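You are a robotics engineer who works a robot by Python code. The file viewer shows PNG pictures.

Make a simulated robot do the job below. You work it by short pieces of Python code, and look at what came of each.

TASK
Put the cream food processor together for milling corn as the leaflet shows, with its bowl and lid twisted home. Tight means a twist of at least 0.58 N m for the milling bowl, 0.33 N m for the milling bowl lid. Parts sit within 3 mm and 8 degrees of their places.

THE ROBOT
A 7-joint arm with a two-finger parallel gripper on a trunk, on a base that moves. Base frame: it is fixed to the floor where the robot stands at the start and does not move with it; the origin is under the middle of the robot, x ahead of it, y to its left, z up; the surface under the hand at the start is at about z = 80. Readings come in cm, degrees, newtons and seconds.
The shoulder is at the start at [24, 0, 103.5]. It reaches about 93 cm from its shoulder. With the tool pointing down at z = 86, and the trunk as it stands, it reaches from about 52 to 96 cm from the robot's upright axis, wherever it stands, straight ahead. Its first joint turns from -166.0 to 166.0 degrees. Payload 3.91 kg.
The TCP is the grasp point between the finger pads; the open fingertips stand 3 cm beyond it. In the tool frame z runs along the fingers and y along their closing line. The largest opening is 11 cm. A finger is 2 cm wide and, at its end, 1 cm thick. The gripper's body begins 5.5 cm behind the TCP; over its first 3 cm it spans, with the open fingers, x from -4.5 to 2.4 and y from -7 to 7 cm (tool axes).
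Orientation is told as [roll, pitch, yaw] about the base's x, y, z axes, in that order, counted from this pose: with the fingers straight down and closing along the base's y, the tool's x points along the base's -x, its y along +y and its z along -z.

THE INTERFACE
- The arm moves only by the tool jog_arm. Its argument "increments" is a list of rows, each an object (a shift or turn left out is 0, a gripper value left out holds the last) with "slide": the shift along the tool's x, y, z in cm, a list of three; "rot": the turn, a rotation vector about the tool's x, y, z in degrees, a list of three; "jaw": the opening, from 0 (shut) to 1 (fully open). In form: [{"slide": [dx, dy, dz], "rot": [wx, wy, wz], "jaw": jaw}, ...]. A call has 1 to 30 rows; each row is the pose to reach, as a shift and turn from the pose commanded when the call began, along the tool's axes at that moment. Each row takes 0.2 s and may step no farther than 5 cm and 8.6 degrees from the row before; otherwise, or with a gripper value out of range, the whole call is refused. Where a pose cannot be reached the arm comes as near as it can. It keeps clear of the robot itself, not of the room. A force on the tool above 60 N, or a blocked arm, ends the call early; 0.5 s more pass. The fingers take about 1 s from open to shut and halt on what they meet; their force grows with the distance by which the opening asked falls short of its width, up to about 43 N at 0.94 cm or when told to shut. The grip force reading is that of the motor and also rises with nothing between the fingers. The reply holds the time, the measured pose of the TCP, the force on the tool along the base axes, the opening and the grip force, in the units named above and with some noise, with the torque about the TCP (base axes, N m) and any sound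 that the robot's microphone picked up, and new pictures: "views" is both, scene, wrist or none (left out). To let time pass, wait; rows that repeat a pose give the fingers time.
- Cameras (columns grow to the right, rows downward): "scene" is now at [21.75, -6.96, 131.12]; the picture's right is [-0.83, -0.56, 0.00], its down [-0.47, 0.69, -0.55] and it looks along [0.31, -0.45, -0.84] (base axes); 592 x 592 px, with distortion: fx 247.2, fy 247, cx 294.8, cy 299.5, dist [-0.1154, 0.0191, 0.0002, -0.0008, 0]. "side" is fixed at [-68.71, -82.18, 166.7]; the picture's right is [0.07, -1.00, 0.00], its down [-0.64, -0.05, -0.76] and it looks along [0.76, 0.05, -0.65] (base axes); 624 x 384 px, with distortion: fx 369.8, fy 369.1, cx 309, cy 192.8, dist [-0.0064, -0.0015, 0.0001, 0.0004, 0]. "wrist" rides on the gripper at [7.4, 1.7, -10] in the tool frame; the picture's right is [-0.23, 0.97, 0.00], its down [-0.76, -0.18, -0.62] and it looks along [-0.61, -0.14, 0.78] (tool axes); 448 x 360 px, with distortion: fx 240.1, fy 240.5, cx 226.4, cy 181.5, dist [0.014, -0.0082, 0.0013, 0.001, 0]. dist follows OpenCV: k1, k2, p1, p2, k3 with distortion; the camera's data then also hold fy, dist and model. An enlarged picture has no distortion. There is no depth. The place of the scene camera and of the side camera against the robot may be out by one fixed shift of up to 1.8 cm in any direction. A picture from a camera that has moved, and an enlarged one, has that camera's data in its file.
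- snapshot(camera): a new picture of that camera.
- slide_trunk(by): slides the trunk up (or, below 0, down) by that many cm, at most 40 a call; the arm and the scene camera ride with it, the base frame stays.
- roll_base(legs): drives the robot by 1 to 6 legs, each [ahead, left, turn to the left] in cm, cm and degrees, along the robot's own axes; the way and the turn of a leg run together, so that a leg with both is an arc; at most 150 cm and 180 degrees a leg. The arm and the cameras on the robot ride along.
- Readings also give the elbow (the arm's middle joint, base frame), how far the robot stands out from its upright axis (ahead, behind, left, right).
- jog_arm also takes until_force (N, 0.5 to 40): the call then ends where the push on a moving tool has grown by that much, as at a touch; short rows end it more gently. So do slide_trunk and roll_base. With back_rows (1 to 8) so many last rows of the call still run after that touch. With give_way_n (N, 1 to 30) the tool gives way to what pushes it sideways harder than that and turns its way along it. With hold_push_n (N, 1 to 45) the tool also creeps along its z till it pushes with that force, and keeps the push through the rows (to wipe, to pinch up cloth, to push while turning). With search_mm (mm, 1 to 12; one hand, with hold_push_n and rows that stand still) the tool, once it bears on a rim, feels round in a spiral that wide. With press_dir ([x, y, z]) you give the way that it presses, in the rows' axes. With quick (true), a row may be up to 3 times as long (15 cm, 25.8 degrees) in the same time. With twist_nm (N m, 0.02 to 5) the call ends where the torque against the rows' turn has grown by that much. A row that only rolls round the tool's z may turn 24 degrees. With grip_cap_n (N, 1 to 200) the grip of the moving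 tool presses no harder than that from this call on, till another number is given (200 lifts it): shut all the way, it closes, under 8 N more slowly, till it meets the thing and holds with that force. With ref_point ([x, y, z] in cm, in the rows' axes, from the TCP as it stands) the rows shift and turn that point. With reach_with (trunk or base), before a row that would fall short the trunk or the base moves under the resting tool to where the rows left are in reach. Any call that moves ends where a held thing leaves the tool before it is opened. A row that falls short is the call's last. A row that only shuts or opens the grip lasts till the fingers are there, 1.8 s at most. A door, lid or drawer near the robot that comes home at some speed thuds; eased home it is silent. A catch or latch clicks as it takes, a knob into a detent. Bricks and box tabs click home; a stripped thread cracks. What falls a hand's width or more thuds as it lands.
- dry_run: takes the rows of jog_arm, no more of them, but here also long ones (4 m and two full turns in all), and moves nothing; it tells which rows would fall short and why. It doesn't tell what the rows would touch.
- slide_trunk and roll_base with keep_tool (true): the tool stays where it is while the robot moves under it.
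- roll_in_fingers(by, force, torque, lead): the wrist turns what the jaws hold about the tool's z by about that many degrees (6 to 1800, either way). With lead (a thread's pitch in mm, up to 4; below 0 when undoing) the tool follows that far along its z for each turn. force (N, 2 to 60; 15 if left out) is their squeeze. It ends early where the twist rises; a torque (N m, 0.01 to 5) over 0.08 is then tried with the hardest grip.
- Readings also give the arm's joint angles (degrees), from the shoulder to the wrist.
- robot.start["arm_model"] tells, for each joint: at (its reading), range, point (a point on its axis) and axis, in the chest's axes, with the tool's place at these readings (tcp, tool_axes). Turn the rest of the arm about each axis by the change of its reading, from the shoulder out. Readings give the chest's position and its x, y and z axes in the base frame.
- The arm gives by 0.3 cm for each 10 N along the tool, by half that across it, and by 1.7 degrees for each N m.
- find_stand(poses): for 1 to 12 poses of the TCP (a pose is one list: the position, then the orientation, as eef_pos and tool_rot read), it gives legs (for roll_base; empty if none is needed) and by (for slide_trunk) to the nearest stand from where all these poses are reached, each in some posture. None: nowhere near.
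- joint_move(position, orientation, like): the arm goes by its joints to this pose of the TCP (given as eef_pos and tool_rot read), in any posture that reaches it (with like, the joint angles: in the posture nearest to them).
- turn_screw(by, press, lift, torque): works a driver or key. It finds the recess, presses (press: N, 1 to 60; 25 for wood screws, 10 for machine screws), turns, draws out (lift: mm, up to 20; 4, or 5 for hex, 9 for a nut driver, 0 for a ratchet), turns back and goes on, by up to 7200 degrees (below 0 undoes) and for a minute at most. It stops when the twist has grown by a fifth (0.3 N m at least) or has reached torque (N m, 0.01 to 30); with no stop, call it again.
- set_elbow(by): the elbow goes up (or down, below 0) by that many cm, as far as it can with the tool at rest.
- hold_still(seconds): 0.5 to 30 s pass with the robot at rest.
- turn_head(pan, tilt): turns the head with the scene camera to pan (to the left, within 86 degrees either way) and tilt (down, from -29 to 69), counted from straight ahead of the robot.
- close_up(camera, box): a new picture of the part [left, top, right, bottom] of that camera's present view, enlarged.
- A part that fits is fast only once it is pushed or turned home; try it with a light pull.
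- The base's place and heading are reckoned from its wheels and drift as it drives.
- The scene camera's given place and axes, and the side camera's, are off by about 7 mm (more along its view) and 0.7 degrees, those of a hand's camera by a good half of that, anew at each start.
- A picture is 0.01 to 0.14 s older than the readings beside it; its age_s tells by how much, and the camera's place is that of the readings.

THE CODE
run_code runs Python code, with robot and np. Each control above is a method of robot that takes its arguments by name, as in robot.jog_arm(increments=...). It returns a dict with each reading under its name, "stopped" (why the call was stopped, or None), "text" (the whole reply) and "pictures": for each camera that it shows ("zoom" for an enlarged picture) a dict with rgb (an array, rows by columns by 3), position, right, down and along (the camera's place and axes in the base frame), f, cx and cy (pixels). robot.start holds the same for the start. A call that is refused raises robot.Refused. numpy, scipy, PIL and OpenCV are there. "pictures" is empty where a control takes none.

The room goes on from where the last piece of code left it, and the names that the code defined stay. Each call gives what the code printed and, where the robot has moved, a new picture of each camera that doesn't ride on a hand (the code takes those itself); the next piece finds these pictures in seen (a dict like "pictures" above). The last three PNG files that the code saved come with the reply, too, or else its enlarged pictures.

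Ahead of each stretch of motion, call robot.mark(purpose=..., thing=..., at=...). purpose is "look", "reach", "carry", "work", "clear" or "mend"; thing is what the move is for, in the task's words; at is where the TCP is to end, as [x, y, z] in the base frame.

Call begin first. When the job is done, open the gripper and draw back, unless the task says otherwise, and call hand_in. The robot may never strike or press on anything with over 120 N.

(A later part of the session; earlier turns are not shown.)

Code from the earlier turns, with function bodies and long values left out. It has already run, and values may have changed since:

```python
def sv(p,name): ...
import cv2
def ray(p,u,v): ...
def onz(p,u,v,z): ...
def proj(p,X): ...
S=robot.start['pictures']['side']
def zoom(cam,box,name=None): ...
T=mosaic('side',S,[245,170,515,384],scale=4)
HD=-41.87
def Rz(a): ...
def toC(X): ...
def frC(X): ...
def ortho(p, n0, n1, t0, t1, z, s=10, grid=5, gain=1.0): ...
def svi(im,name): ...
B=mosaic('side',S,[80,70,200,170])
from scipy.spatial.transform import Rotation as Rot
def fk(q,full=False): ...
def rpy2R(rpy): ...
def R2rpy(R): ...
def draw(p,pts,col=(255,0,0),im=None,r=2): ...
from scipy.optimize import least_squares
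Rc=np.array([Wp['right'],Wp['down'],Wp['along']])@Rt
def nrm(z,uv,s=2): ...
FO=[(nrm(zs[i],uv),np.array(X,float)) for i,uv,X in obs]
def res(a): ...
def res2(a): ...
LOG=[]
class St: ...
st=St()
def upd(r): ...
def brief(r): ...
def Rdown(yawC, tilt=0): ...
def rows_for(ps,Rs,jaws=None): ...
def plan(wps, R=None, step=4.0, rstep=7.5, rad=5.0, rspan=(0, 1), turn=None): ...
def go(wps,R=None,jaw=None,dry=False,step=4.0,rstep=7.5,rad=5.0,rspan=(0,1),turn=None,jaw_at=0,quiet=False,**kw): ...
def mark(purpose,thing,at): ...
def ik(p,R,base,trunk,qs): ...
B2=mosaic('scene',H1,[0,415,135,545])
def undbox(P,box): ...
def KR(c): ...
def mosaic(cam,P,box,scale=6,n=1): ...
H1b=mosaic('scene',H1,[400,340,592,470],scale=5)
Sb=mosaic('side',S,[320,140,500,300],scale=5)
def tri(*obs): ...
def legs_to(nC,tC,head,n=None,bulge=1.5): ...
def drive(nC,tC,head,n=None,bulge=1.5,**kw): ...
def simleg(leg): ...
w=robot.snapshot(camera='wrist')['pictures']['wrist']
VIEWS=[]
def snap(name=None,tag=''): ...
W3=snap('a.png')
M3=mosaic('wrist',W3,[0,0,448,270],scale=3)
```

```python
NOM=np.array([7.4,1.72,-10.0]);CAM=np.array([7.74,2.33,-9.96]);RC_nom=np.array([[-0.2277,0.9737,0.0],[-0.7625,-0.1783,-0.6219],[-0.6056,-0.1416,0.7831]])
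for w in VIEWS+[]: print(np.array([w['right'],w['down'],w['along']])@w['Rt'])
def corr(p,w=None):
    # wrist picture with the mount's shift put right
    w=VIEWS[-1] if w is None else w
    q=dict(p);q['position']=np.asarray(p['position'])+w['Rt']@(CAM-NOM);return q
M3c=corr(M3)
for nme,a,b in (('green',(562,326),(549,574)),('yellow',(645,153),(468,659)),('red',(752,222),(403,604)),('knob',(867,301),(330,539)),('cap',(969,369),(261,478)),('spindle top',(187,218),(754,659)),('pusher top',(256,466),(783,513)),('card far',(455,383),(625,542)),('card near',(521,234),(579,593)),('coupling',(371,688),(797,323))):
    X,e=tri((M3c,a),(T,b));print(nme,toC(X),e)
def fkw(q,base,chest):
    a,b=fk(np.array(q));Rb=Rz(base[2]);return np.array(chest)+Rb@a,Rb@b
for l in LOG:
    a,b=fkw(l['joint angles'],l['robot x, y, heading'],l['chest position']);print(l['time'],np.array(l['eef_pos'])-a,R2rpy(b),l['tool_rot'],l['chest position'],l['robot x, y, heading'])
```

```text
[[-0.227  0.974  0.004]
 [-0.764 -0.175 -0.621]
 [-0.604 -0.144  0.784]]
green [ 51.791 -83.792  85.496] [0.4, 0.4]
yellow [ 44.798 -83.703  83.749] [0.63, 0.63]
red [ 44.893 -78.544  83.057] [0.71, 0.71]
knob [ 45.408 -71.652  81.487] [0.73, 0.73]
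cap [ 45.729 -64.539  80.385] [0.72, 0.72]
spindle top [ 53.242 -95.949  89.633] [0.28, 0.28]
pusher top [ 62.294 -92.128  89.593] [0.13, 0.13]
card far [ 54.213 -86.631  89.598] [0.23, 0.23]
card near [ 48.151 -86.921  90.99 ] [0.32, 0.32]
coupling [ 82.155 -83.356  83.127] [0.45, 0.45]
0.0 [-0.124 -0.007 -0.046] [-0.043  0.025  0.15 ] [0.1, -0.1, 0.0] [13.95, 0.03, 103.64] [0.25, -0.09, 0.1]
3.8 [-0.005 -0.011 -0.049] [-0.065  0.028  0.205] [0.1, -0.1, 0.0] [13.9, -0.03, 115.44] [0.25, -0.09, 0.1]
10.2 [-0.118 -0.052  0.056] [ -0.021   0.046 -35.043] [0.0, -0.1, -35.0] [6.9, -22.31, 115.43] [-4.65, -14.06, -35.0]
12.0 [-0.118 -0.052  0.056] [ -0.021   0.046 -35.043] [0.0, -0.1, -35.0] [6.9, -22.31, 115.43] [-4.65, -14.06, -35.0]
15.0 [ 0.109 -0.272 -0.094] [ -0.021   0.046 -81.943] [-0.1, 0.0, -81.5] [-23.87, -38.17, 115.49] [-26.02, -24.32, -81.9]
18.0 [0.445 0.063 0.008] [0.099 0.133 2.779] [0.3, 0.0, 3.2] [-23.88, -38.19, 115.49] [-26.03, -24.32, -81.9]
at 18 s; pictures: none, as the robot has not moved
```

```python
r=go([frC([53.2,-83,96])],Rdown(90))
W4=snap('a.png');print((W4['position']-st.p)@st.R)
M4=mosaic('wrist',W4,[0,0,448,270],scale=3);sv(M4,'b.png')
```

```text
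posC [ 53.184 -83.129  95.85 ] elbowC [ 51. -47. 117.] time=19.8 stopped=None tool_rot=[0.0, 0.3, 48.1] ft_force=[0.7, 0.9, -0.7] moment=[0.0, 0.02, -0.04] opening=3.86 grip_force=0.0 joint angles=[-51.4, 91.8, 90.4, 104.3, 88.3, 89.0, -2.4] robot x, y, heading=[-26.03, -24.32, -81.9]
    {"joints allow a turn about the tool's z of": [170.0, -170.0], 'stops so far': 1}
[  7.318   1.583 -10.182]
at 20 s; pictures: scene, side, a.png, b.png
```

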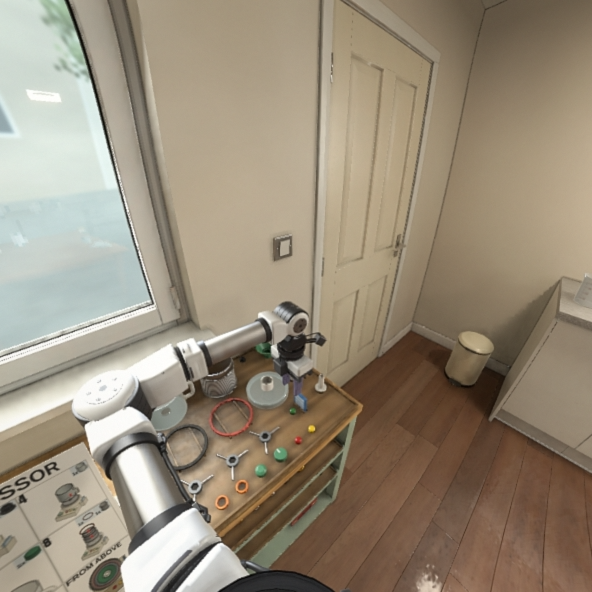

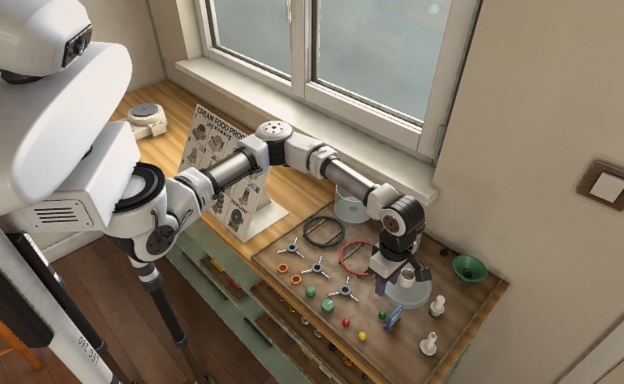

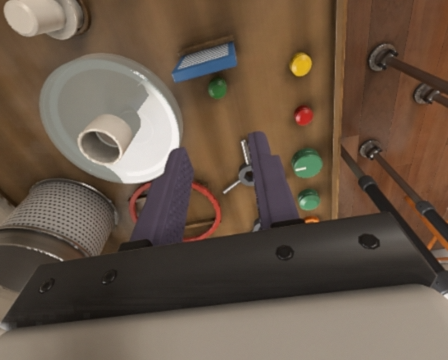

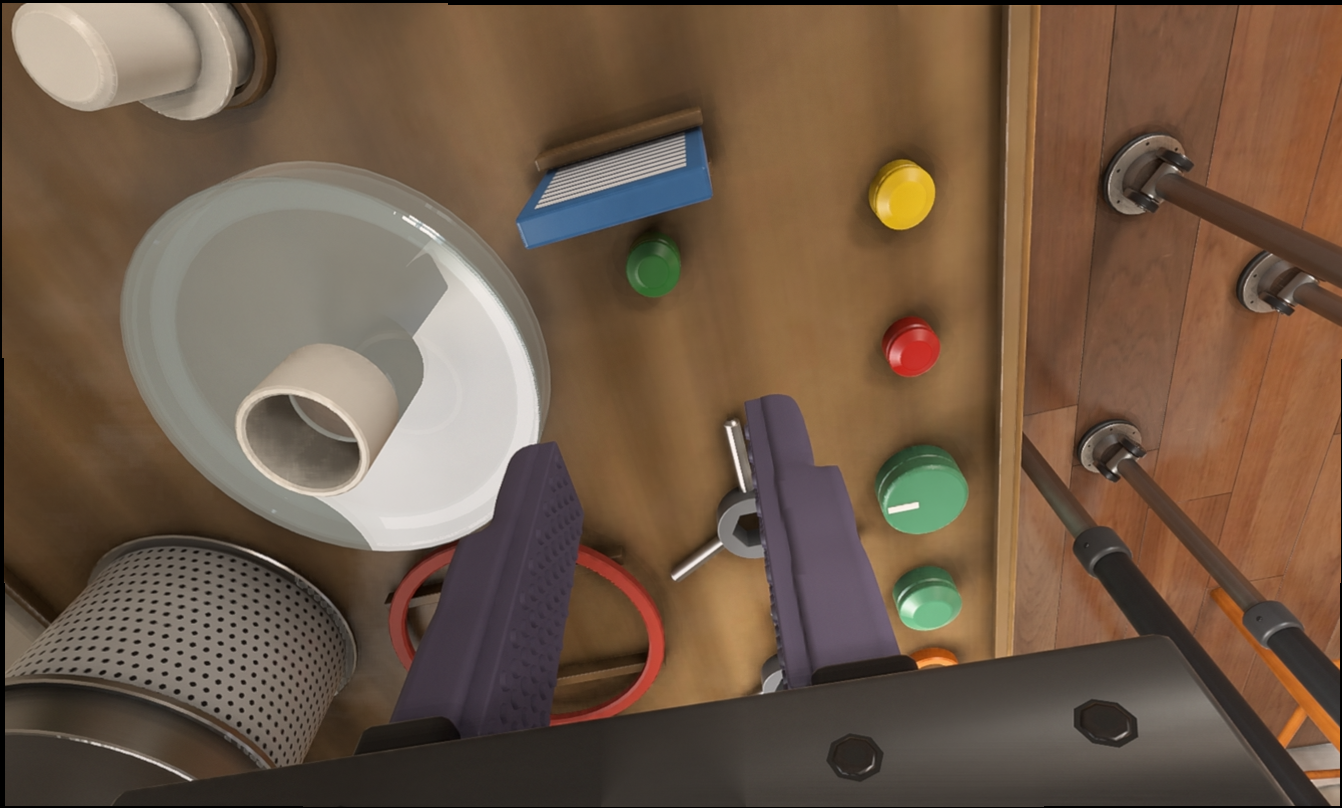

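```python
M4c=corr(M4,W4);M3c=corr(M3,W3)
PAIRS=dict(green=((562,326),(653,273)),yellow=((645,153),(903,199)),red=((752,222),(912,351)),kin=((865,311),(918,506)),kout=((849,331),(888,510)),cap=((969,369),(929,605)),pusher=((256,466),(62,55)),cfm=((446,378),(516,221)),cfp=((461,387),(526,248)),cnm=((514,230),(707,164)),cnp=((531,239),(711,198)),arm=((698,363),(731,422)))
for k,(a,b) in PAIRS.items():
    X,e=tri((M3c,a),(M4c,b));X0,e0=tri((M3,a),(M4,b));print(k,toC(X),e,'| nominal',toC(X0),e0)
Z4=mosaic('wrist',W4,[165,30,270,170],scale=6);sv(Z4,'a.png')
```

```text
green [ 53.527 -83.724  82.408] [0.12, 0.12] | nominal [ 53.917 -83.834  83.423] [0.3, 0.3]
yellow [ 45.527 -84.017  82.012] [0.12, 0.12] | nominal [ 46.193 -84.062  82.741] [0.33, 0.33]
red [ 45.403 -78.876  81.894] [0.11, 0.11] | nominal [ 46.077 -79.055  82.628] [0.3, 0.3]
kin [ 45.618 -72.689  82.782] [0.07, 0.07] | nominal [ 46.289 -73.007  83.457] [0.23, 0.23]
kout [ 46.743 -72.612  82.586] [0.07, 0.07] | nominal [ 47.386 -72.947  83.293] [0.23, 0.23]
cap [ 45.194 -66.434  82.159] [0.01, 0.01] | nominal [ 45.873 -66.851  82.786] [0.14, 0.14]
pusher [ 63.814 -92.51   87.833] [0.12, 0.12] | nominal [ 62.877 -92.097  89.843] [0.29, 0.29]
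cfm [ 56.018 -87.09   87.039] [0.08, 0.08] | nominal [ 56.236 -87.097  88.088] [0.27, 0.27]
cfp [ 55.987 -86.438  87.161] [0.06, 0.06] | nominal [ 56.209 -86.475  88.202] [0.24, 0.24]
cnm [ 50.93  -86.882  82.998] [0.55, 0.55] | nominal [ 51.417 -86.875  83.946] [0.74, 0.74]
cnp [ 50.925 -86.075  83.13 ] [0.65, 0.65] | nominal [ 51.408 -86.099  84.099] [0.83, 0.83]
arm [ 52.15  -77.248  81.323] [0.1, 0.1] | nominal [ 52.613 -77.549  82.267] [0.26, 0.26]
at 20 s; pictures: a.png
```

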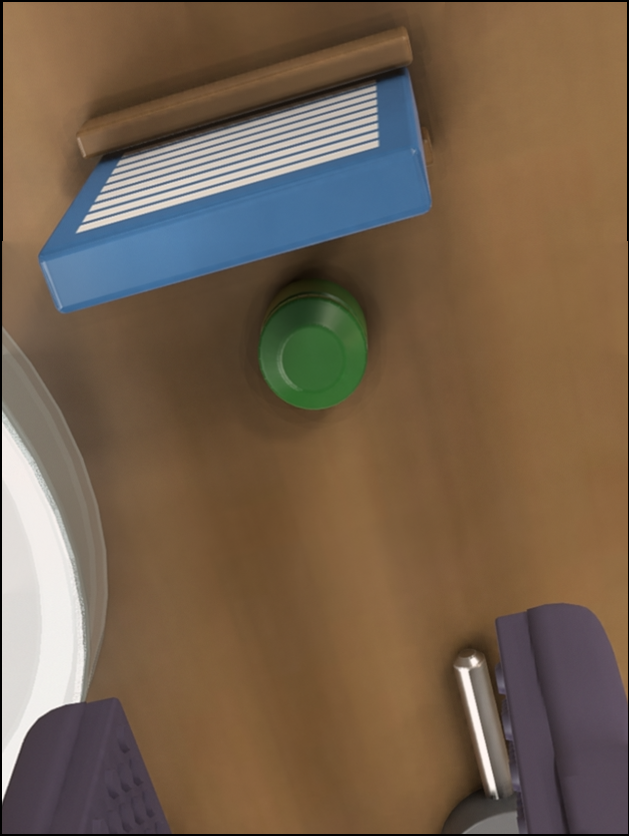

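```python
from scipy.ndimage import map_coordinates,gaussian_filter
def circ(c,r,a,axis=None):
    a=np.radians(np.asarray(a,float));P=np.stack([np.cos(a),np.sin(a),0*a],1)*r
    if axis is not None: P=P@axis.T
    return np.asarray(c,float)+P
def smooth(p):
    if '_s' not in p: p['_s']=gaussian_filter(p['rgb'].astype(np.float32),(0.9,0.9,0))
    return p['_s']
def edges_along(p,uv,nn,win,minc=2.0,pol=0):
    im=smooth(p);ss=np.arange(-win-1,win+1.01,0.5)
    X=uv[:,None,0]+ss*nn[:,None,0];Y=uv[:,None,1]+ss*nn[:,None,1]
    prof=np.stack([map_coordinates(im[...,k],[Y,X],order=1,mode='nearest') for k in range(3)],-1)
    d=prof[:,2:]-prof[:,:-2];g=np.linalg.norm(d,axis=-1)
    if pol: g=g*(np.sign(d.sum(-1))==pol)
    sc=ss[1:-1];k=np.argmax(g*np.exp(-0.5*(sc/(win*1.0))**2),1);i=np.arange(len(k))
    ok=(k>0)&(k<len(sc)-1);k=np.clip(k,1,len(sc)-2)
    a,b,c=g[i,k-1],g[i,k],g[i,k+1];off=np.clip(0.5*(a-c)/np.minimum(a-2*b+c,-1e-6),-1,1)*0.5
    pts=uv+(sc[k]+off)[:,None]*nn
    H,W=im.shape[:2];ok&=(b>minc)&(pts[:,0]>4)&(pts[:,0]<W-5)&(pts[:,1]>8)&(pts[:,1]<H-5)
    return pts,ok
def circ_edges(p,c,r,win=6,arc=None,n=90,pol=0,mask=None,axis=None):
    a=np.linspace(0,360,n,endpoint=False) if arc is None else np.linspace(arc[0],arc[1],n)
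    uv=proj(p,circ(c,r,a,axis));tn=proj(p,circ(c,r,a+0.5,axis))-uv;tn/=np.linalg.norm(tn,axis=1)[:,None]
    nn=np.stack([tn[:,1],-tn[:,0]],1);nn*=np.sign(np.sum(nn*(proj(p,circ(c,r*1.02,a,axis))-uv),1))[:,None]
    pts,ok=edges_along(p,uv,nn,win,pol=pol)
    if mask is not None: ok&=mask(pts)
    return pts[ok]
def rays(p,uv):
    uv=np.atleast_2d(uv);d=np.asarray(p['along'])+((uv[:,:1]-p['cx'])/p['f'])*np.asarray(p['right'])+((uv[:,1:]-p['cy'])/p['f'])*np.asarray(p['down'])
    return np.asarray(p['position'],float),d
def circ_res(p,pts,c,r):
    o,d=rays(p,pts);X=o+d*((c[2]-o[2])/d[:,2:]);return np.linalg.norm(X[:,:2]-c[:2],axis=1)-r
def fitc(ps,c,r,fix='',win=(8,4,3),arc=None,pol=0,mask=None,show=False):
    # ps: undistorted pictures; fix: 'z' or 'r'
    c=np.array(c,float);ps=ps if isinstance(ps,list) else [ps]
    for w in win:
        E=[circ_edges(p,c,r,w,arc(p,c) if callable(arc) else arc,pol=pol,mask=mask) for p in ps]
        def un(x): return np.array([x[0],x[1],c[2] if 'z' in fix else x[2]]),(r if 'r' in fix else x[3])
        f=lambda x:np.concatenate([circ_res(p,e,*un(x)) for p,e in zip(ps,E)]+[(x[2:]-[c[2],r])*1e-3])
        s=least_squares(f,[*c,r],loss='cauchy',f_scale=0.015);c,r=un(s.x)
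    return c,r,float(np.median(np.abs(s.fun))),E
def overlay(p,circs=(),pts=(),box=None,s=1,gain=1.0,lines=()):
    im=cv2.convertScaleAbs(p['rgb'],alpha=gain);l=t=0
    if box is not None:
        l,t,r_,b=[int(x) for x in box];l=max(l,0);t=max(t,0);im=im[t:b,l:r_]
    im=cv2.resize(im,None,fx=s,fy=s,interpolation=cv2.INTER_CUBIC) if s!=1 else im.copy()
    tr=lambda uv:(((np.atleast_2d(uv)-[l,t]+.5)*s-.5)*16).round().astype(np.int32)
    for c,r in circs:
        for uv in tr(proj(p,circ(c,r,np.arange(0,360,5)))): cv2.circle(im,tuple(int(x) for x in uv),12,(255,0,255),-1,cv2.LINE_AA,4)
    for Ln in lines: cv2.polylines(im,[tr(proj(p,Ln))],False,(255,0,255),1,cv2.LINE_AA,4)
    for e in pts:
        for uv in tr(e): cv2.circle(im,tuple(int(x) for x in uv),14,(0,255,255),-1,cv2.LINE_AA,4)
    return im
def around(p,c,r):
    uv=proj(p,np.vstack([circ(np.array(c)+[0,0,dz],r,np.arange(0,360,30)) for dz in (0.5,-1.5)]));return [*(uv.min(0)-5),*(uv.max(0)+5)]
def tile(ims,h=300,cols=4):
    ims=[cv2.resize(i,(max(1,int(i.shape[1]*h/i.shape[0])),h),interpolation=cv2.INTER_CUBIC) for i in ims]
    rows=[np.hstack(ims[i:i+cols]) for i in range(0,len(ims),cols)];W=max(r.shape[1] for r in rows)
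    return np.vstack([np.pad(r,((0,0),(0,W-r.shape[1]),(0,0))) for r in rows])
F4=corr(mosaic('wrist',W4,[0,0,448,270],scale=6),W4)
ims=[]
for k,cC in (('green',[53.5,-83.7,82.2]),('yellow',[45.5,-84,82.2]),('red',[45.4,-78.9,82.2]),('knob',[45.4,-72.7,82.7]),('cap',[45.2,-66.4,82.2])):
    ims.append(overlay(F4,box=around(F4,frC(cC),2.0),s=2,gain=1.3))
svi(tile(ims,400,3),'a.png')
Sz=mosaic('side',S,[300,290,410,350]);sv(Sz,'b.png')
```

```text
at 20 s; pictures: a.png, b.png
```

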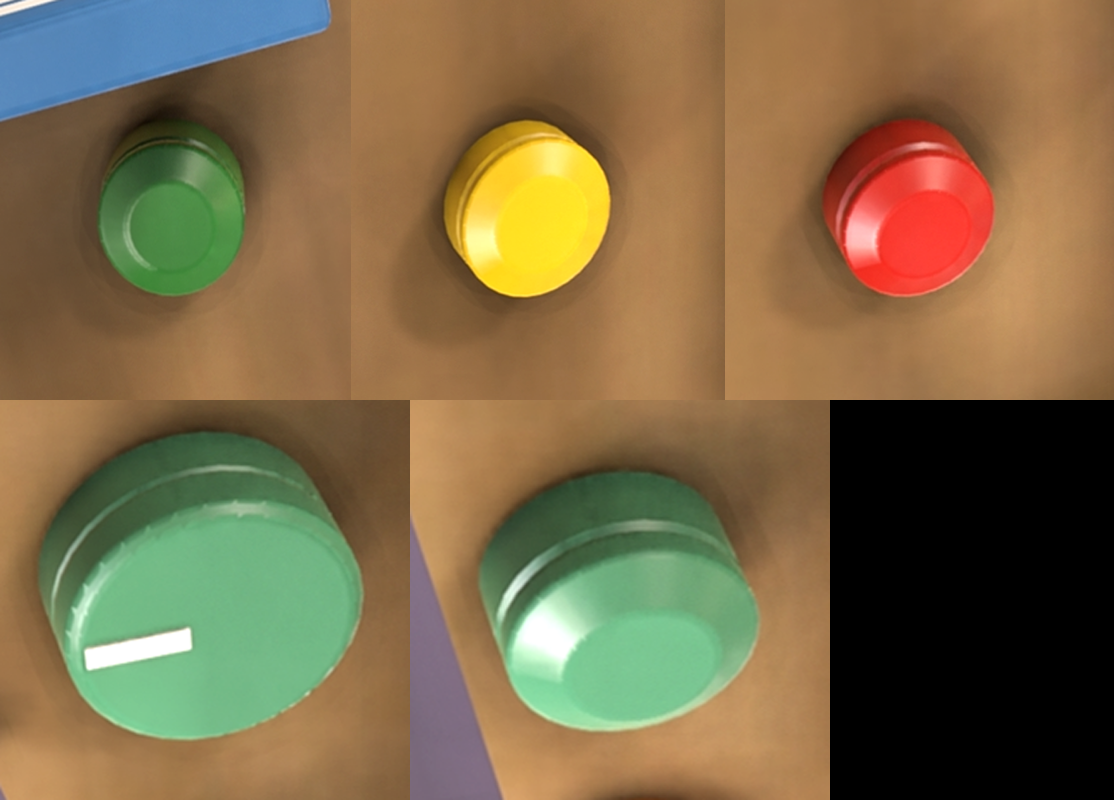

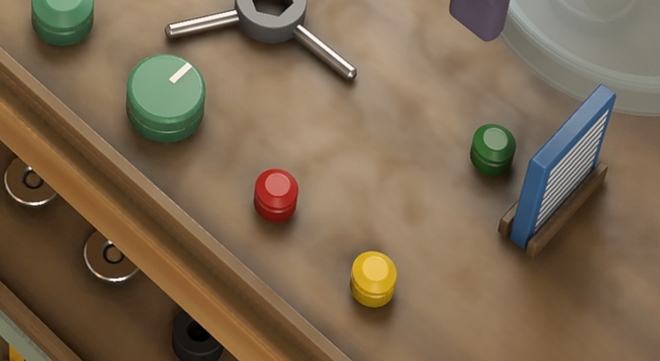

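```python
def moved(p,dx):
    q=dict(p);Rd=Rot.from_rotvec(np.radians(dx[3:6])).as_matrix()
    q['position']=np.asarray(p['position'])+dx[:3]
    for k in('right','down','along'): q[k]=Rd@np.asarray(p[k])
    return q
def arc_of(p,c,kind,hw):
    if kind=='all': return None
    if not isinstance(kind,str): return kind
    a=np.degrees(np.arctan2(p['position'][1]-c[1],p['position'][0]-c[0]))+(180 if kind=='far' else 0)
    return (a-hw,a+hw)
def bundle(views,feats,P0,free,sig=(0.1,0.15),wins=(8,5,3,2.5),fixv=(),pri={},verbose=True):
    # feats: (fn(P)->(c,r), kind, halfwidth, view indices or None[, polarity])
    P=dict(P0);D=np.zeros((len(views),6))
    for p in views: smooth(p)
    for w in wins:
        V=[moved(p,d) for p,d in zip(views,D)];E=[]
        for ft in feats:
            fn,kind,hw,vi=ft[:4];c,r=fn(P)
            for i in (range(len(V)) if vi is None else vi):
                e=circ_edges(V[i],c,r,w*V[i]['f']/720*0.7+1,arc_of(V[i],c,kind,hw),n=50,pol=ft[4] if len(ft)>4 else 0,mask=V[i].get('mask'))
                if len(e)>5: E.append((fn,i,e))
        def un(x):
            Q=dict(P);Q.update(zip(free,x[:len(free)]));return Q,x[len(free):].reshape(-1,6)
        def f(x):
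            Q,Dd=un(x);V=[moved(p,d) for p,d in zip(views,Dd)];out=[]
            for fn,i,e in E:
                c,r=fn(Q);z=circ_res(V[i],e,c,r)/0.02;out.append(np.sign(z)*np.sqrt(np.log1p(z*z))*0.5)
            for i,d in enumerate(Dd): out.append(d/np.repeat(sig,3)*(1000 if i in fixv else 1))
            out.append(np.array([(Q[k]-v[0])/v[1] for k,v in pri.items()]))
            out.append((x[:len(free)]-[P0[k] for k in free])*0.05)
            return np.concatenate(out)
        s=least_squares(f,np.r_[[P[k] for k in free],D.ravel()]);P,D=un(s.x)
    V=[moved(p,d) for p,d in zip(views,D)]
    rs=np.concatenate([circ_res(V[i],e,*fn(P)) for fn,i,e in E])
    if verbose: print({k:round(float(P[k]),3) for k in free},'\nD',D.round(2).tolist(),'med',np.median(np.abs(rs)).round(4),len(rs))
    return P,V,E
def cyl(k,r,z0,z1,vi=None,hw=70):
    return [(lambda P:(frC([P[k+'n'],P[k+'t'],P[z0]]),P[r]),'near',hw,vi),(lambda P:(frC([P[k+'n'],P[k+'t'],P[z1]]),P[r]),'far',hw,vi)]
P0=dict(gn=53.5,gt=-83.7,yn=45.5,yt=-84,rn=45.4,rt=-78.9,kn=45.4,kt=-72.7,cn=45.2,ct=-66.4,rb=.9,zf=80.5,zb=81.9,rk=1.6,zk=82.5,rc=1.3,zc=81.9)
feats=cyl('g','rb','zf','zb')+cyl('y','rb','zf','zb')+cyl('r','rb','zf','zb')+cyl('k','rk','zf','zk')+cyl('c','rc','zf','zc')
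PT1,V,E=bundle([M3c,F4],feats,P0,list(P0),wins=(9,6,4,3,2))
ims=[]
for i in (0,1):
    for k in 'gyrkc':
        c=frC([PT1[k+'n'],PT1[k+'t'],82.2]);ims.append(overlay(V[i],[f[0](PT1) for f in feats],box=around(V[i],c,2),s=4 if i==0 else 2))
svi(tile(ims,300,5),'a.png')
```

```text
{'gn': 53.515, 'gt': -83.71, 'yn': 45.481, 'yt': -83.996, 'rn': 45.373, 'rt': -78.878, 'kn': 45.244, 'kt': -72.678, 'cn': 45.112, 'ct': -66.494, 'rb': 0.874, 'zf': 81.135, 'zb': 82.283, 'rk': 1.666, 'zk': 82.607, 'rc': 1.366, 'zc': 84.178} 
D [[0.08, 0.03, -0.06, 0.1, -0.12, 0.01], [-0.08, -0.03, 0.06, 0.11, 0.02, 0.03]] med 0.0058 929
at 20 s; pictures: a.png
```

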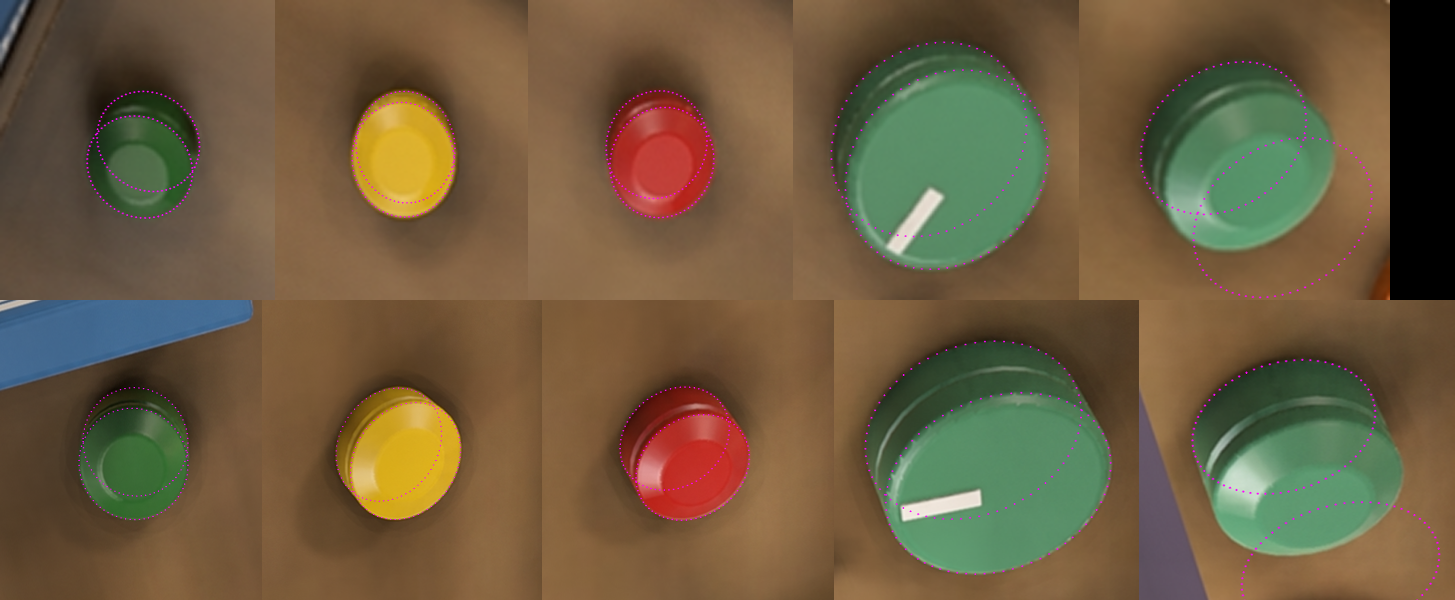

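```python
U_,_,Vt_=np.linalg.svd(Rc);RCT=U_@Vt_
def toolpose(v):
    A=np.array([v['right'],v['down'],v['along']]);U,_,Vt=np.linalg.svd(A);A=U@Vt
    R=A.T@RCT;return np.asarray(v['position'])-R@CAM,R
def setpose(v): st.p,st.R=toolpose(v)
def rel(d,R=None,n=1,jaw=None,hold=0,quiet=False,**kw):
    # shift by d (counter axes), optionally to orientation R, in n even rows
    d=frC(d);R=st.R if R is None else R;rv=Rot.from_matrix(R@st.R.T).as_rotvec()
    us=list(np.arange(1,n+1)/n)+[1.0]*hold
    r=upd(robot.jog_arm(increments=rows_for([st.p+d*u for u in us],[Rot.from_rotvec(rv*u).as_matrix()@st.R for u in us],[None if jaw is None else jaw/11]*len(us)),**kw))
    if not quiet: brief(r)
    return r
def grip(w=0,cap=200,**kw):
    r=upd(robot.jog_arm(increments=[{'jaw':w/11}],grip_cap_n=cap,**kw));brief(r);return r
setpose(V[1]);print(toC(st.p),R2rpy(st.R))
r=go([frC([53.515,-83.71,90]),frC([53.515,-83.71,86.0])],Rdown(90),jaw=3.2,rspan=(0,0.5))
W5=snap();Z5=corr(mosaic('wrist',W5,[160,100,290,200]));
svi(overlay(Z5,[f[0](PT1) for f in feats[:2]]),'a.png')
```

```text
[ 53.248 -83.073  96.119] [ 0.23   0.006 48.069]
posC [ 53.451 -83.816  85.66 ] elbowC [ 51. -48. 112.] time=21.0 stopped=None tool_rot=[-0.7, 0.1, 48.2] ft_force=[0.6, -0.4, 0.4] moment=[0.02, 0.02, 0.03] opening=3.23 grip_force=0.1 joint angles=[-49.4, 85.1, 99.8, 101.2, 97.4, 81.4, -2.4] robot x, y, heading=[-26.03, -24.32, -81.9]
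    {"joints allow a turn about the tool's z of": [170.0, -170.0], 'stops so far': 1}
at 21 s; pictures: scene, side, a.png
```

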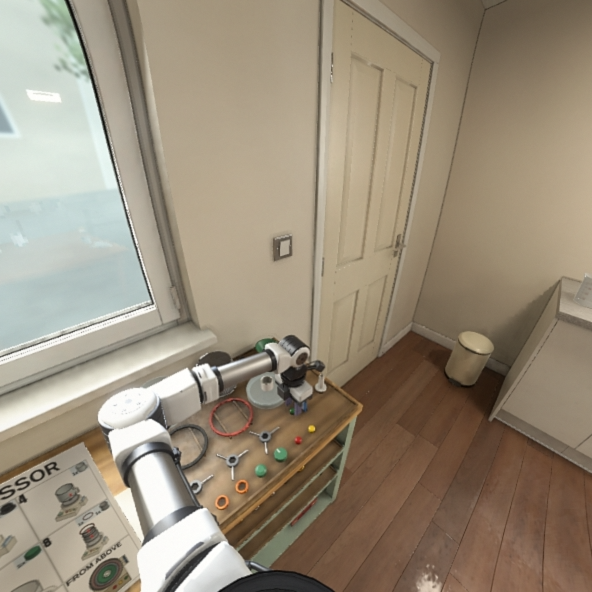

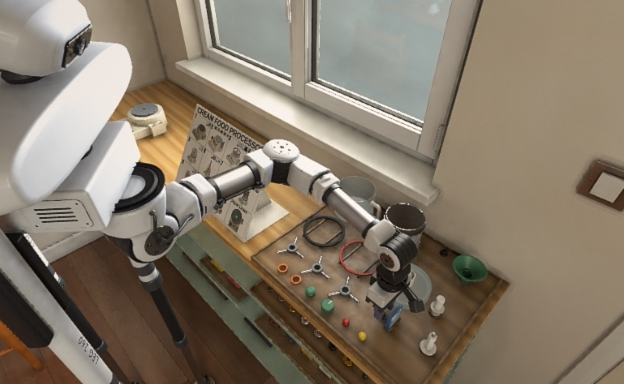

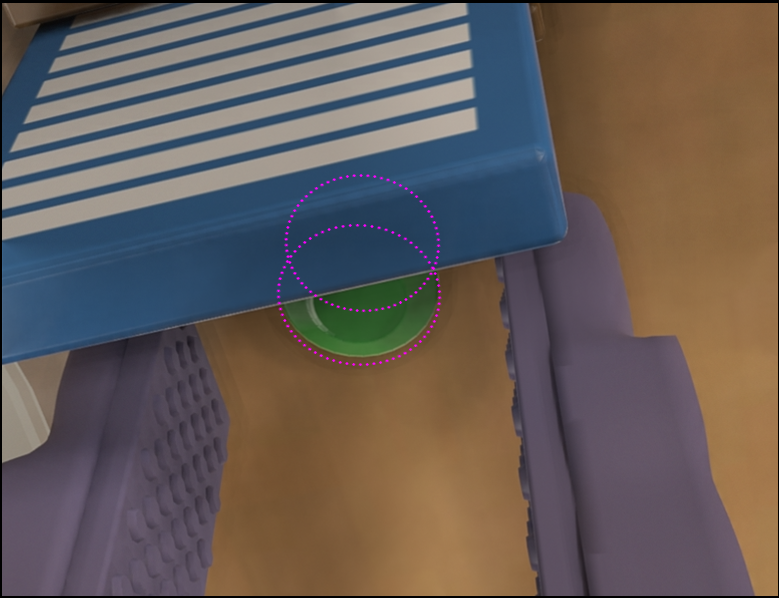

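```python
F5=corr(mosaic('wrist',W5,[0,0,448,270],scale=6),W5)
for w in (W3,W4,W5):
    l=[l for l in LOG if l['joint angles']==list(w['q'])][-1]
    a,b=fkw(l['joint angles'],l['robot x, y, heading'],l['chest position']);p_,R_=toolpose(corr(w,w))
    print('eef',toC(w['tcp']),R2rpy(w['Rt']),'cam',toC(p_),R2rpy(R_),'fk',toC(a),R2rpy(b))
svi(overlay(F5,[f[0](PT1) for f in feats],s=0.5),'a.png')
```

```text
eef [ 47.099 -81.854 104.26 ] [0.3 0.  3.2] cam [ 47.109 -82.004 104.281] [0.251 0.092 3.23 ] fk [ 46.811 -82.199 104.252] [0.099 0.133 2.779]
eef [ 53.184 -83.129  95.85 ] [ 0.   0.3 48.1] cam [ 53.305 -83.009  96.056] [ 0.139  0.074 48.037] fk [ 53.049 -83.496  95.828] [ 0.062  0.172 47.622]
eef [ 53.451 -83.816  85.66 ] [-0.7  0.1 48.2] cam [ 53.515 -83.751  85.855] [-0.514 -0.006 48.076] fk [ 53.31  -84.198  85.668] [-0.613  0.018 47.679]
at 21 s; pictures: a.png
```

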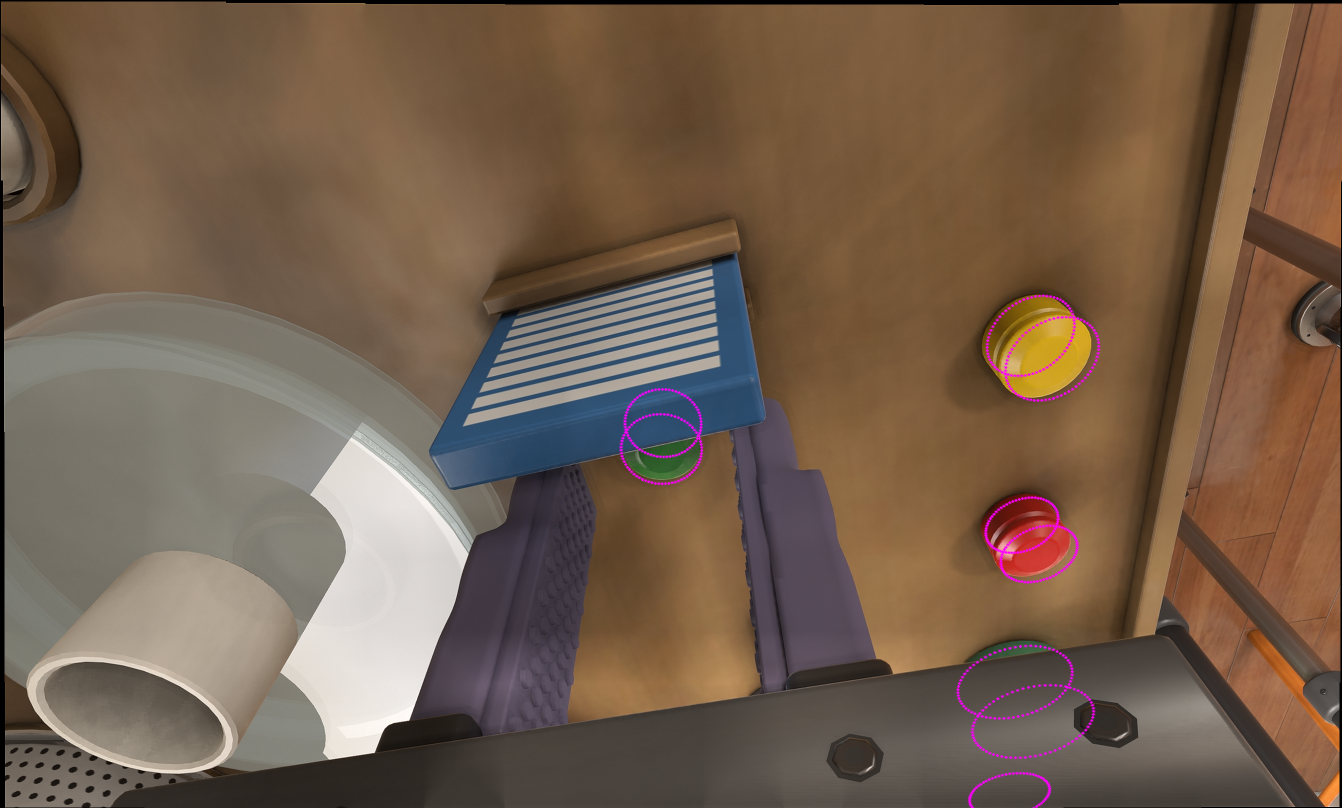

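```python
def raw_tool(p):
    # tool pose from the camera's reported (uncorrected) place
    A=np.array([p['right'],p['down'],p['along']],float);U,_,Vt=np.linalg.svd(A);A=U@Vt
    R=A.T@RCT;return np.asarray(p['pos0'] if 'pos0' in p else p['position'])-R@NOM,R
def prep(p,w):
    q={k:v for k,v in p.items()};q['tp'],q['tR']=raw_tool(w);return q
MNT=np.r_[CAM,0,0,0.]
def placed(p,m=None,d=None):
    m=MNT if m is None else m;tp,tR=p['tp'],p['tR']
    if d is not None: tp=tp+d[:3];tR=Rot.from_rotvec(np.radians(d[3:])).as_matrix()@tR
    q=dict(p);A=Rot.from_rotvec(np.radians(m[3:])).as_matrix()@RCT@tR.T
    q['position']=tp+tR@m[:3];q['right'],q['down'],q['along']=A;q['tp'],q['tR']=tp,tR
    return q
def finger_res(m):
    out=[]
    for mm,X in FO:
        Y=Rot.from_rotvec(np.radians(m[3:])).as_matrix()@RCT@(X*[0.98,1,1]-m[:3]);out+=list((Y[:2]/Y[2]-mm)*1440/4)
    return np.array(out)
def bundle(views,feats,P0,free,sig=(0.03,0.05),wins=(8,5,3,2),pri={},verbose=True,mount=False,groups=None,D0=None,G0=None,n=50,gsig=(3,3,.05,3)):
    P=dict(P0);nv=len(views);D=np.zeros((nv,6)) if D0 is None else np.array(D0,float);m=MNT.copy();nf=len(free)
    groups=[-1]*nv if groups is None else groups;ng=max(groups)+1;G=np.zeros((ng,4)) if G0 is None else np.array(G0,float).reshape(ng,4)
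    for p in views: smooth(p)
    def mk(D,m,G):
        V=[]
        for p,d,g in zip(views,D,groups):
            if g>=0:
                piv=[v for v,gg in zip(views,groups) if gg==g][0]['tp'];Rg=Rz(G[g,3]);p=dict(p);p['tp']=piv+Rg@(p['tp']-piv)+frC(G[g,:3]);p['tR']=Rg@p['tR']
            V.append(placed(p,m,d))
        return V
    for w in wins:
        V=mk(D,m,G);E=[]
        for ft in feats:
            fn,kind,hw,vi=ft[:4];c,r=fn(P)
            for i in (range(nv) if vi is None else vi):
                e=circ_edges(V[i],c,r,w*V[i]['f']/720*0.7+1,arc_of(V[i],c,kind,hw),n=n,pol=ft[4] if len(ft)>4 else 0,mask=V[i].get('mask'))
                if len(e)>5: E.append((fn,i,e))
        def un(x):
            Q=dict(P);Q.update(zip(free,x[:nf]));k=nf+6*nv
            return Q,x[nf:k].reshape(-1,6),(x[k+4*ng:] if mount else m),x[k:k+4*ng].reshape(ng,4)
        def f(x):
            Q,Dd,mm,Gg=un(x);V=mk(Dd,mm,Gg);out=[]
            for fn,i,e in E:
                c,r=fn(Q);z=circ_res(V[i],e,c,r)/0.015;out.append(np.sign(z)*np.sqrt(np.log1p(z*z))*0.5)
            out.append((Dd/np.repeat(sig,3)).ravel());out.append((Gg/np.array(gsig)).ravel())
            out.append(np.array([(Q[k]-v[0])/v[1] for k,v in pri.items()]))
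            out.append((x[:nf]-[P0[k] for k in free])*0.1)
            if mount: out+=[finger_res(mm),mm[3:]/0.3]
            return np.concatenate(out)
        s=least_squares(f,np.r_[[P[k] for k in free],D.ravel(),G.ravel(),m if mount else []]);P,D,m,G=un(s.x)
    V=mk(D,m,G)
    rs=np.concatenate([circ_res(V[i],e,*fn(P)) for fn,i,e in E])
    if verbose: print({k:round(float(P[k]),3) for k in free},'\nD',D.round(2).tolist(),'G',G.round(2).tolist(),'mount',m if mount else '','med',np.median(np.abs(rs)).round(4),len(rs))
    bundle.m=m;bundle.G=G;bundle.D=D
    return P,V,E
v3,v4,v5=prep(M3,W3),prep(F4,W4),prep(F5,W5)
feats=cyl('g','rb','zf','zb',[0,1])+cyl('y','rb','zf','zb')+cyl('r','rb','zf','zb')+cyl('k','rk','zf','zk',[0,1])+cyl('c','rc','zf','zc',[0,1])
P0=dict(PT1);P0.update(zf=80.95,zb=82.05,zk=82.4,zc=82.1)
PT1,V,E=bundle([v3,v4,v5],feats,P0,list(P0),wins=(9,6,4,3,2),mount=True)
ims=[]
for i in (0,1,2):
    for k in 'gyrkc':
        c=frC([PT1[k+'n'],PT1[k+'t'],82.2])
        if i<2 or k in 'gyr': ims.append(overlay(V[i],[f[0](PT1) for f in feats],box=around(V[i],c,2),s=4 if i==0 else 2))
svi(tile(ims,280,5),'a.png')
```

```text
{'gn': 53.575, 'gt': -83.615, 'yn': 45.469, 'yt': -83.954, 'rn': 45.324, 'rt': -78.782, 'kn': 45.148, 'kt': -72.516, 'cn': 44.969, 'ct': -66.232, 'rb': 0.887, 'zf': 80.939, 'zb': 82.056, 'rk': 1.682, 'zk': 82.439, 'rc': 1.386, 'zc': 82.317} 
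D [[0.02, 0.04, -0.01, 0.03, -0.01, 0.02], [-0.02, -0.04, -0.02, -0.04, -0.0, -0.02], [0.0, 0.0, 0.03, 0.02, -0.0, 0.01]] G [] mount [ 7.871  2.173 -9.993  0.265 -0.618  0.073] med 0.0044 1189
at 21 s; pictures: a.png
```

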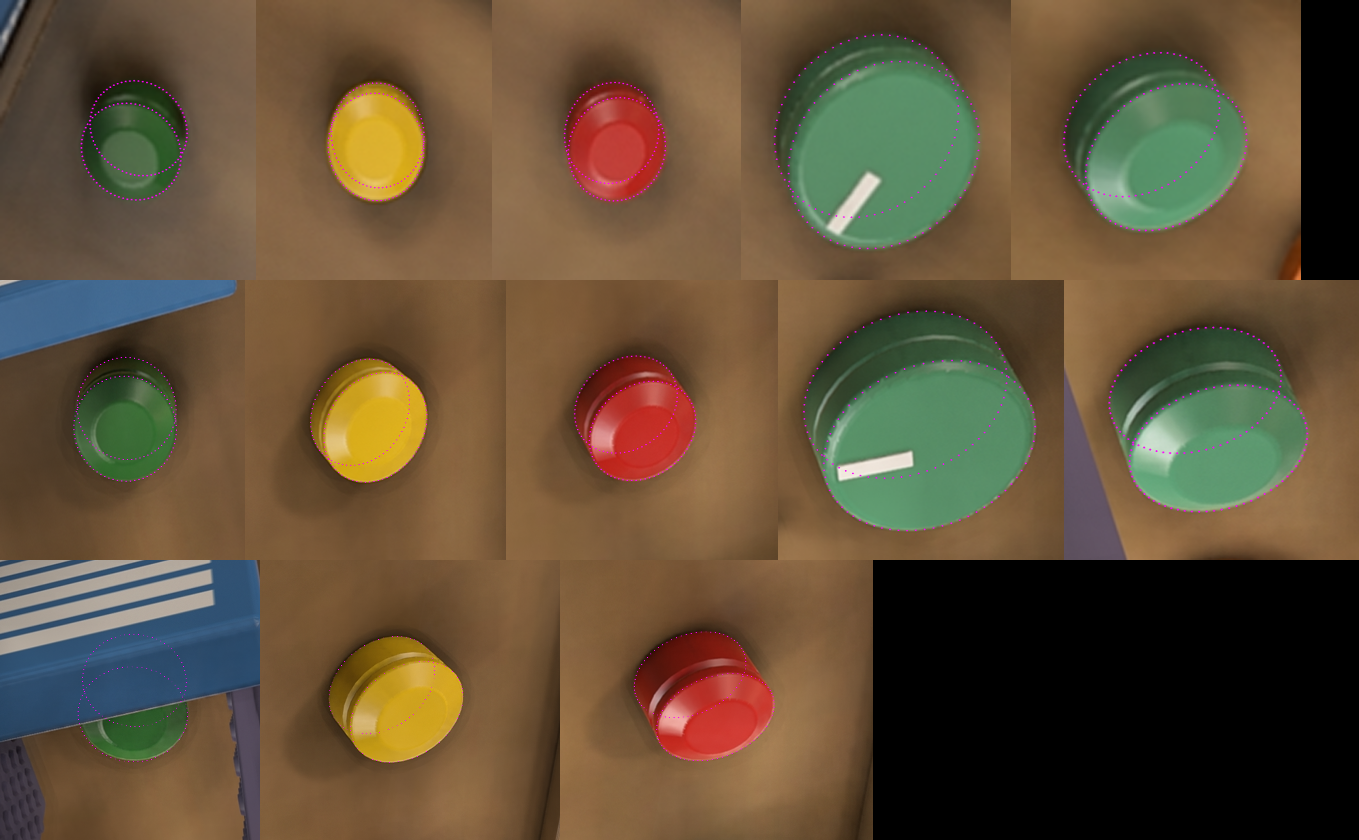

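```python
MNT=bundle.m.copy()
def setpose(v): st.p,st.R=v['tp'].copy(),v['tR'].copy()
def sync(tag=''):
    w=snap(tag=tag);st.p,st.R=raw_tool(w);return w
def view(box=(0,0,448,270),scale=6,tag=''):
    w=sync(tag);v=prep(mosaic('wrist',w,list(box),scale=scale),w);v['open']=st.open;return placed(v)
setpose(V[2]);print(toC(st.p))
r=rel(np.array([PT1['gn'],PT1['gt'],84.2])-toC(st.p),Rdown(90),n=3,until_force=5)
r=grip(0,cap=40)
v=view([160,100,290,200]);print(toC(st.p),R2rpy(st.R));sv(v,'a.png')
```

```text
[ 53.514 -83.746  85.888]
posC [ 53.658 -83.778  83.92 ] elbowC [ 51. -48. 111.] time=22.1 stopped=None tool_rot=[0.0, 0.1, 48.1] ft_force=[0.0, -0.2, -0.3] moment=[0.01, 0.02, 0.02] opening=3.23 grip_force=0.2 joint angles=[-49.4, 83.7, 101.1, 100.1, 98.2, 80.1, -1.6] robot x, y, heading=[-26.03, -24.32, -81.9]
    {"joints allow a turn about the tool's z of": [170.0, -180.0], 'stops so far': 1}
posC [ 53.651 -83.785  83.92 ] elbowC [ 51. -48. 111.] time=22.8 stopped=None tool_rot=[0.0, 0.1, 48.1] ft_force=[0.6, 1.0, -0.3] moment=[0.02, 0.02, 0.02] opening=1.66 grip_force=43.0 joint angles=[-49.4, 83.8, 101.1, 100.1, 98.2, 80.1, -1.6] robot x, y, heading=[-26.03, -24.32, -81.9]
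    {'mean force': [0.12, -0.26, 0.27], "joints allow a turn about the tool's z of": [170.0, -180.0], 'stops so far': 1}
[ 53.642 -83.629  83.96 ] [ 0.114  0.047 48.153]
at 23 s; pictures: scene, side, a.png
```

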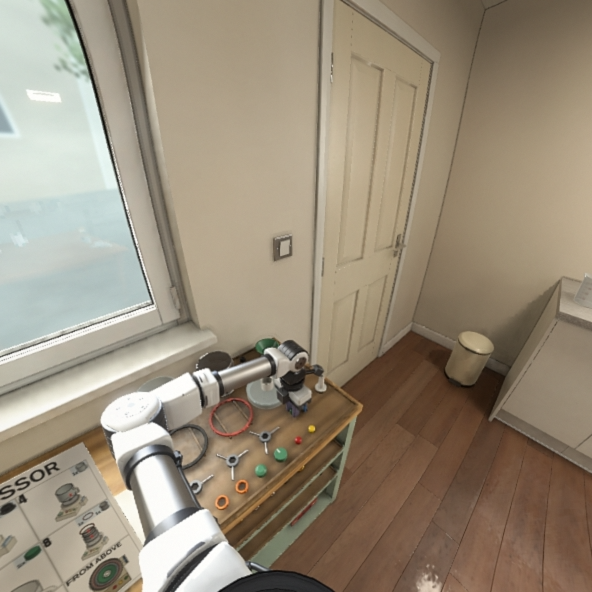

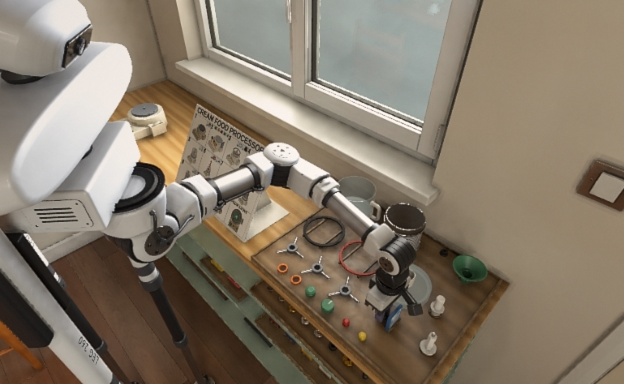

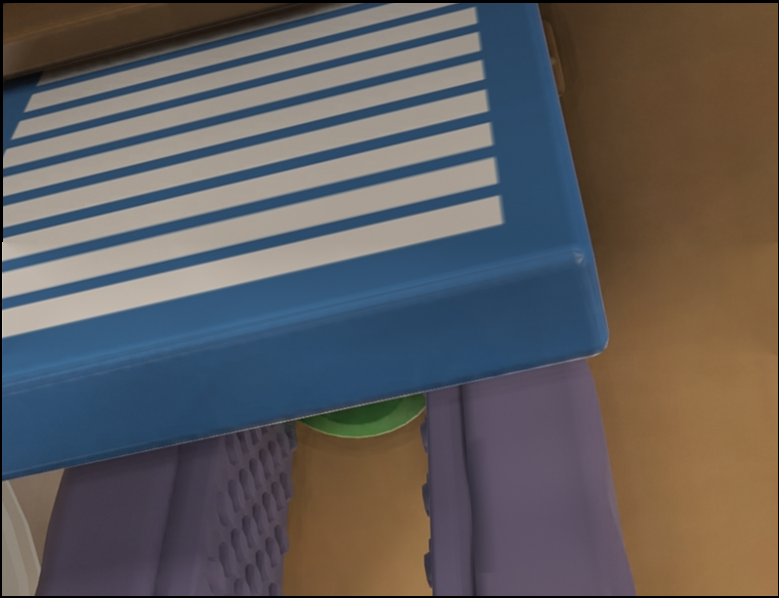

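```python
for k,px,z in (('g',(549,574),82.35),('y',(468,659),82.35),('r',(403,604),82.35)):
    print(toC(onz(T,*px,z)),PT1[k+'n'],PT1[k+'t'])
print('corner side',toC(onz(B,283,441,80.5)))
W0=placed(prep(robot.start['pictures']['wrist'],robot.start['pictures']['wrist']))
for nme,a,b in (('shaft',(410.5,198.8),(381,219)),('green stem',(425,134.7),(297,361)),('red stem',(443.3,147.5),(262,331))):
    X,e=tri((W0,a),(B,b));print(nme,toC(X),e)
    if nme=='shaft': X,e=tri((W0,a),(B2,(224,321)));print(nme,toC(X),e)
print(toC(onz(W0,421,107,80.5)))
```

```text
[ 53.266 -82.688  82.35 ] 53.574630299619784 -83.61517363591048
[ 45.099 -82.8    82.35 ] 45.46882558707174 -83.95350820481634
[ 45.014 -77.615  82.35 ] 45.32440098702682 -78.78244318945626
corner side [41.291 43.614 80.5  ]
shaft [52.568 41.149 94.549] [0.77, 0.77]
shaft [55.241 48.534 88.874] [0.39, 0.39]
green stem [43.626 39.214 87.638] [0.86, 0.86]
red stem [43.621 44.875 87.52 ] [0.93, 0.93]
[41.068 39.781 80.5  ]
at 23 s; pictures: none, as the robot has not moved
```

```python
_jog=robot.jog_arm
st.cp=frC([53.43,-83.65,83.93]);st.cR=Rdown(90)
def jog(ps,Rs,jaws=None,ref='meas',**kw):
    # rows from the measured pose (ref='meas') or from my record of the commanded one (ref='cmd')
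    if ref=='cmd': st.p,st.R=st.cp.copy(),st.cR.copy()
    rows=rows_for(ps,Rs,jaws);r=robot.jog_arm(increments=rows,**kw);last=rows[-1]
    st.cp=st.cp+st.cR@np.array(last['slide']);st.cR=st.cR@Rot.from_rotvec(last['rot'],degrees=True).as_matrix()
    upd(r);w=robot.snapshot(camera='wrist')['pictures']['wrist'];st.p,st.R=raw_tool(w);st.w=w
    if r['stopped'] or any(k in kw for k in('hold_push_n','give_way_n')): st.cp,st.cR=st.p.copy(),st.R.copy()
    return r
def tell(r):
    brief(r);print('    cam-pose',toC(st.p),R2rpy(st.R)-[0,0,HD],'err',toC(st.p-st.cp),Rot.from_matrix(st.R@st.cR.T).as_rotvec(degrees=True).round(2))
def go(wps,R=None,jaw=None,dry=False,step=4.0,rstep=7.5,rad=5.0,rspan=(0,1),turn=None,jaw_at=0,quiet=False,**kw):
    if np.ndim(wps)==1: wps=[wps]
    p_,R_=st.p,st.R;st.p,st.R=st.cp.copy(),st.cR.copy()
    ps,Rs=plan(wps,R,step,rstep,rad,rspan,turn)
    jaws=[(jaw/11. if (jaw is not None and i>=jaw_at*len(ps)) else None) for i in range(len(ps))]
    if dry:
        r=robot.dry_run(increments=rows_for(ps[:30],Rs[:30]));print(len(ps),'rows:',r['text']);st.p,st.R=p_,R_;return r
    for i in range(0,len(ps),30):
        r=jog(ps[i:i+30],Rs[i:i+30],jaws[i:i+30],ref='cmd',**kw)
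        if r['stopped']: break
    if not quiet: tell(r)
    return r
def rel(d,R=None,n=1,jaw=None,hold=0,quiet=False,ref='meas',**kw):
    if ref=='cmd': st.p,st.R=st.cp.copy(),st.cR.copy()
    d=frC(d);R=st.R if R is None else R;rv=Rot.from_matrix(R@st.R.T).as_rotvec()
    us=list(np.arange(1,n+1)/n)+[1.0]*hold
    r=jog([st.p+d*u for u in us],[Rot.from_rotvec(rv*u).as_matrix()@st.R for u in us],[None if jaw is None else jaw/11]*len(us),**kw)
    if not quiet: tell(r)
    return r
def drive(nC,tC,head,n=1,**kw):
    w=robot.snapshot(camera='wrist')['pictures']['wrist'];p0,R0_=raw_tool(w)
    e=R0_.T@(st.cp-p0);eR=R0_.T@st.cR
    r=upd(robot.roll_base(legs=legs_to(nC,tC,head,n),**kw))
    w=robot.snapshot(camera='wrist')['pictures']['wrist'];st.p,st.R=raw_tool(w);st.w=w
    st.cp=st.p+st.R@e;st.cR=st.R@eR
    if r['stopped']: st.cp,st.cR=st.p.copy(),st.R.copy()
    tell(r);print('baseC',toC([*st.base[:2],0])[:2],st.base[2]);return r
print(simleg(legs_to(-3.5,-1,-1,n=1)[0]))
mark('carry','green button',frC([44.5,43,88]))
r=go([frC([53.45,-83.6,92]),frC([50,-80,113.5])],Rdown(55),rspan=(0.3,1))
vh=view([170,105,270,185]);sv(vh,'a.png')
r=drive(-3.5,-1,-1)
vB0=view(scale=3);sv(vB0,'b.png')
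```

```text
[-2.  -1.  -0.   0.8  1.5  2.   2.5  2.8  3.   3.   2.9  2.7  2.4  1.9  1.3  0.6 -0.3 -1.2 -2.3 -3.5]
posC [ 50.302 -80.004 113.62 ] elbowC [ 50. -45. 126.] time=25.1 stopped=None tool_rot=[0.1, 0.2, 13.0] ft_force=[0.3, 0.7, -0.5] moment=[0.0, 0.0, 0.0] opening=1.66 grip_force=43.4 joint angles=[-55.5, 105.8, 73.7, 105.6, 69.9, 100.7, 31.2] robot x, y, heading=[-26.03, -24.32, -81.9]
    {"joints allow a turn about the tool's z of": [140.0, -210.0], 'stops so far': 1}
    cam-pose [ 50.272 -79.782 113.626] [ 0.243  0.13  54.88 ] err [0.272 0.218 0.126] [ 0.21  0.18 -0.12]
posC [ 48.5    44.504 113.6  ] elbowC [ 13.  50. 126.] time=29.2 stopped=None tool_rot=[0.0, 0.2, 93.8] ft_force=[-0.3, 0.0, 0.0] moment=[0.02, 0.02, 0.0] opening=1.66 grip_force=42.8 joint angles=[-55.5, 105.8, 73.7, 105.7, 69.9, 100.7, 31.1] robot x, y, heading=[-3.87, 1.86, -0.6]
    {'stops so far': 1, 'cut short': 'leg 1'}
    cam-pose [ 48.395  44.6   113.708] [  0.222  -0.033 135.673] err [-0.172  0.303  0.127] [-0.15  0.23 -0.12]
baseC [-4.123 -1.198] -0.6
at 29 s; pictures: scene, side, a.png, b.png
```

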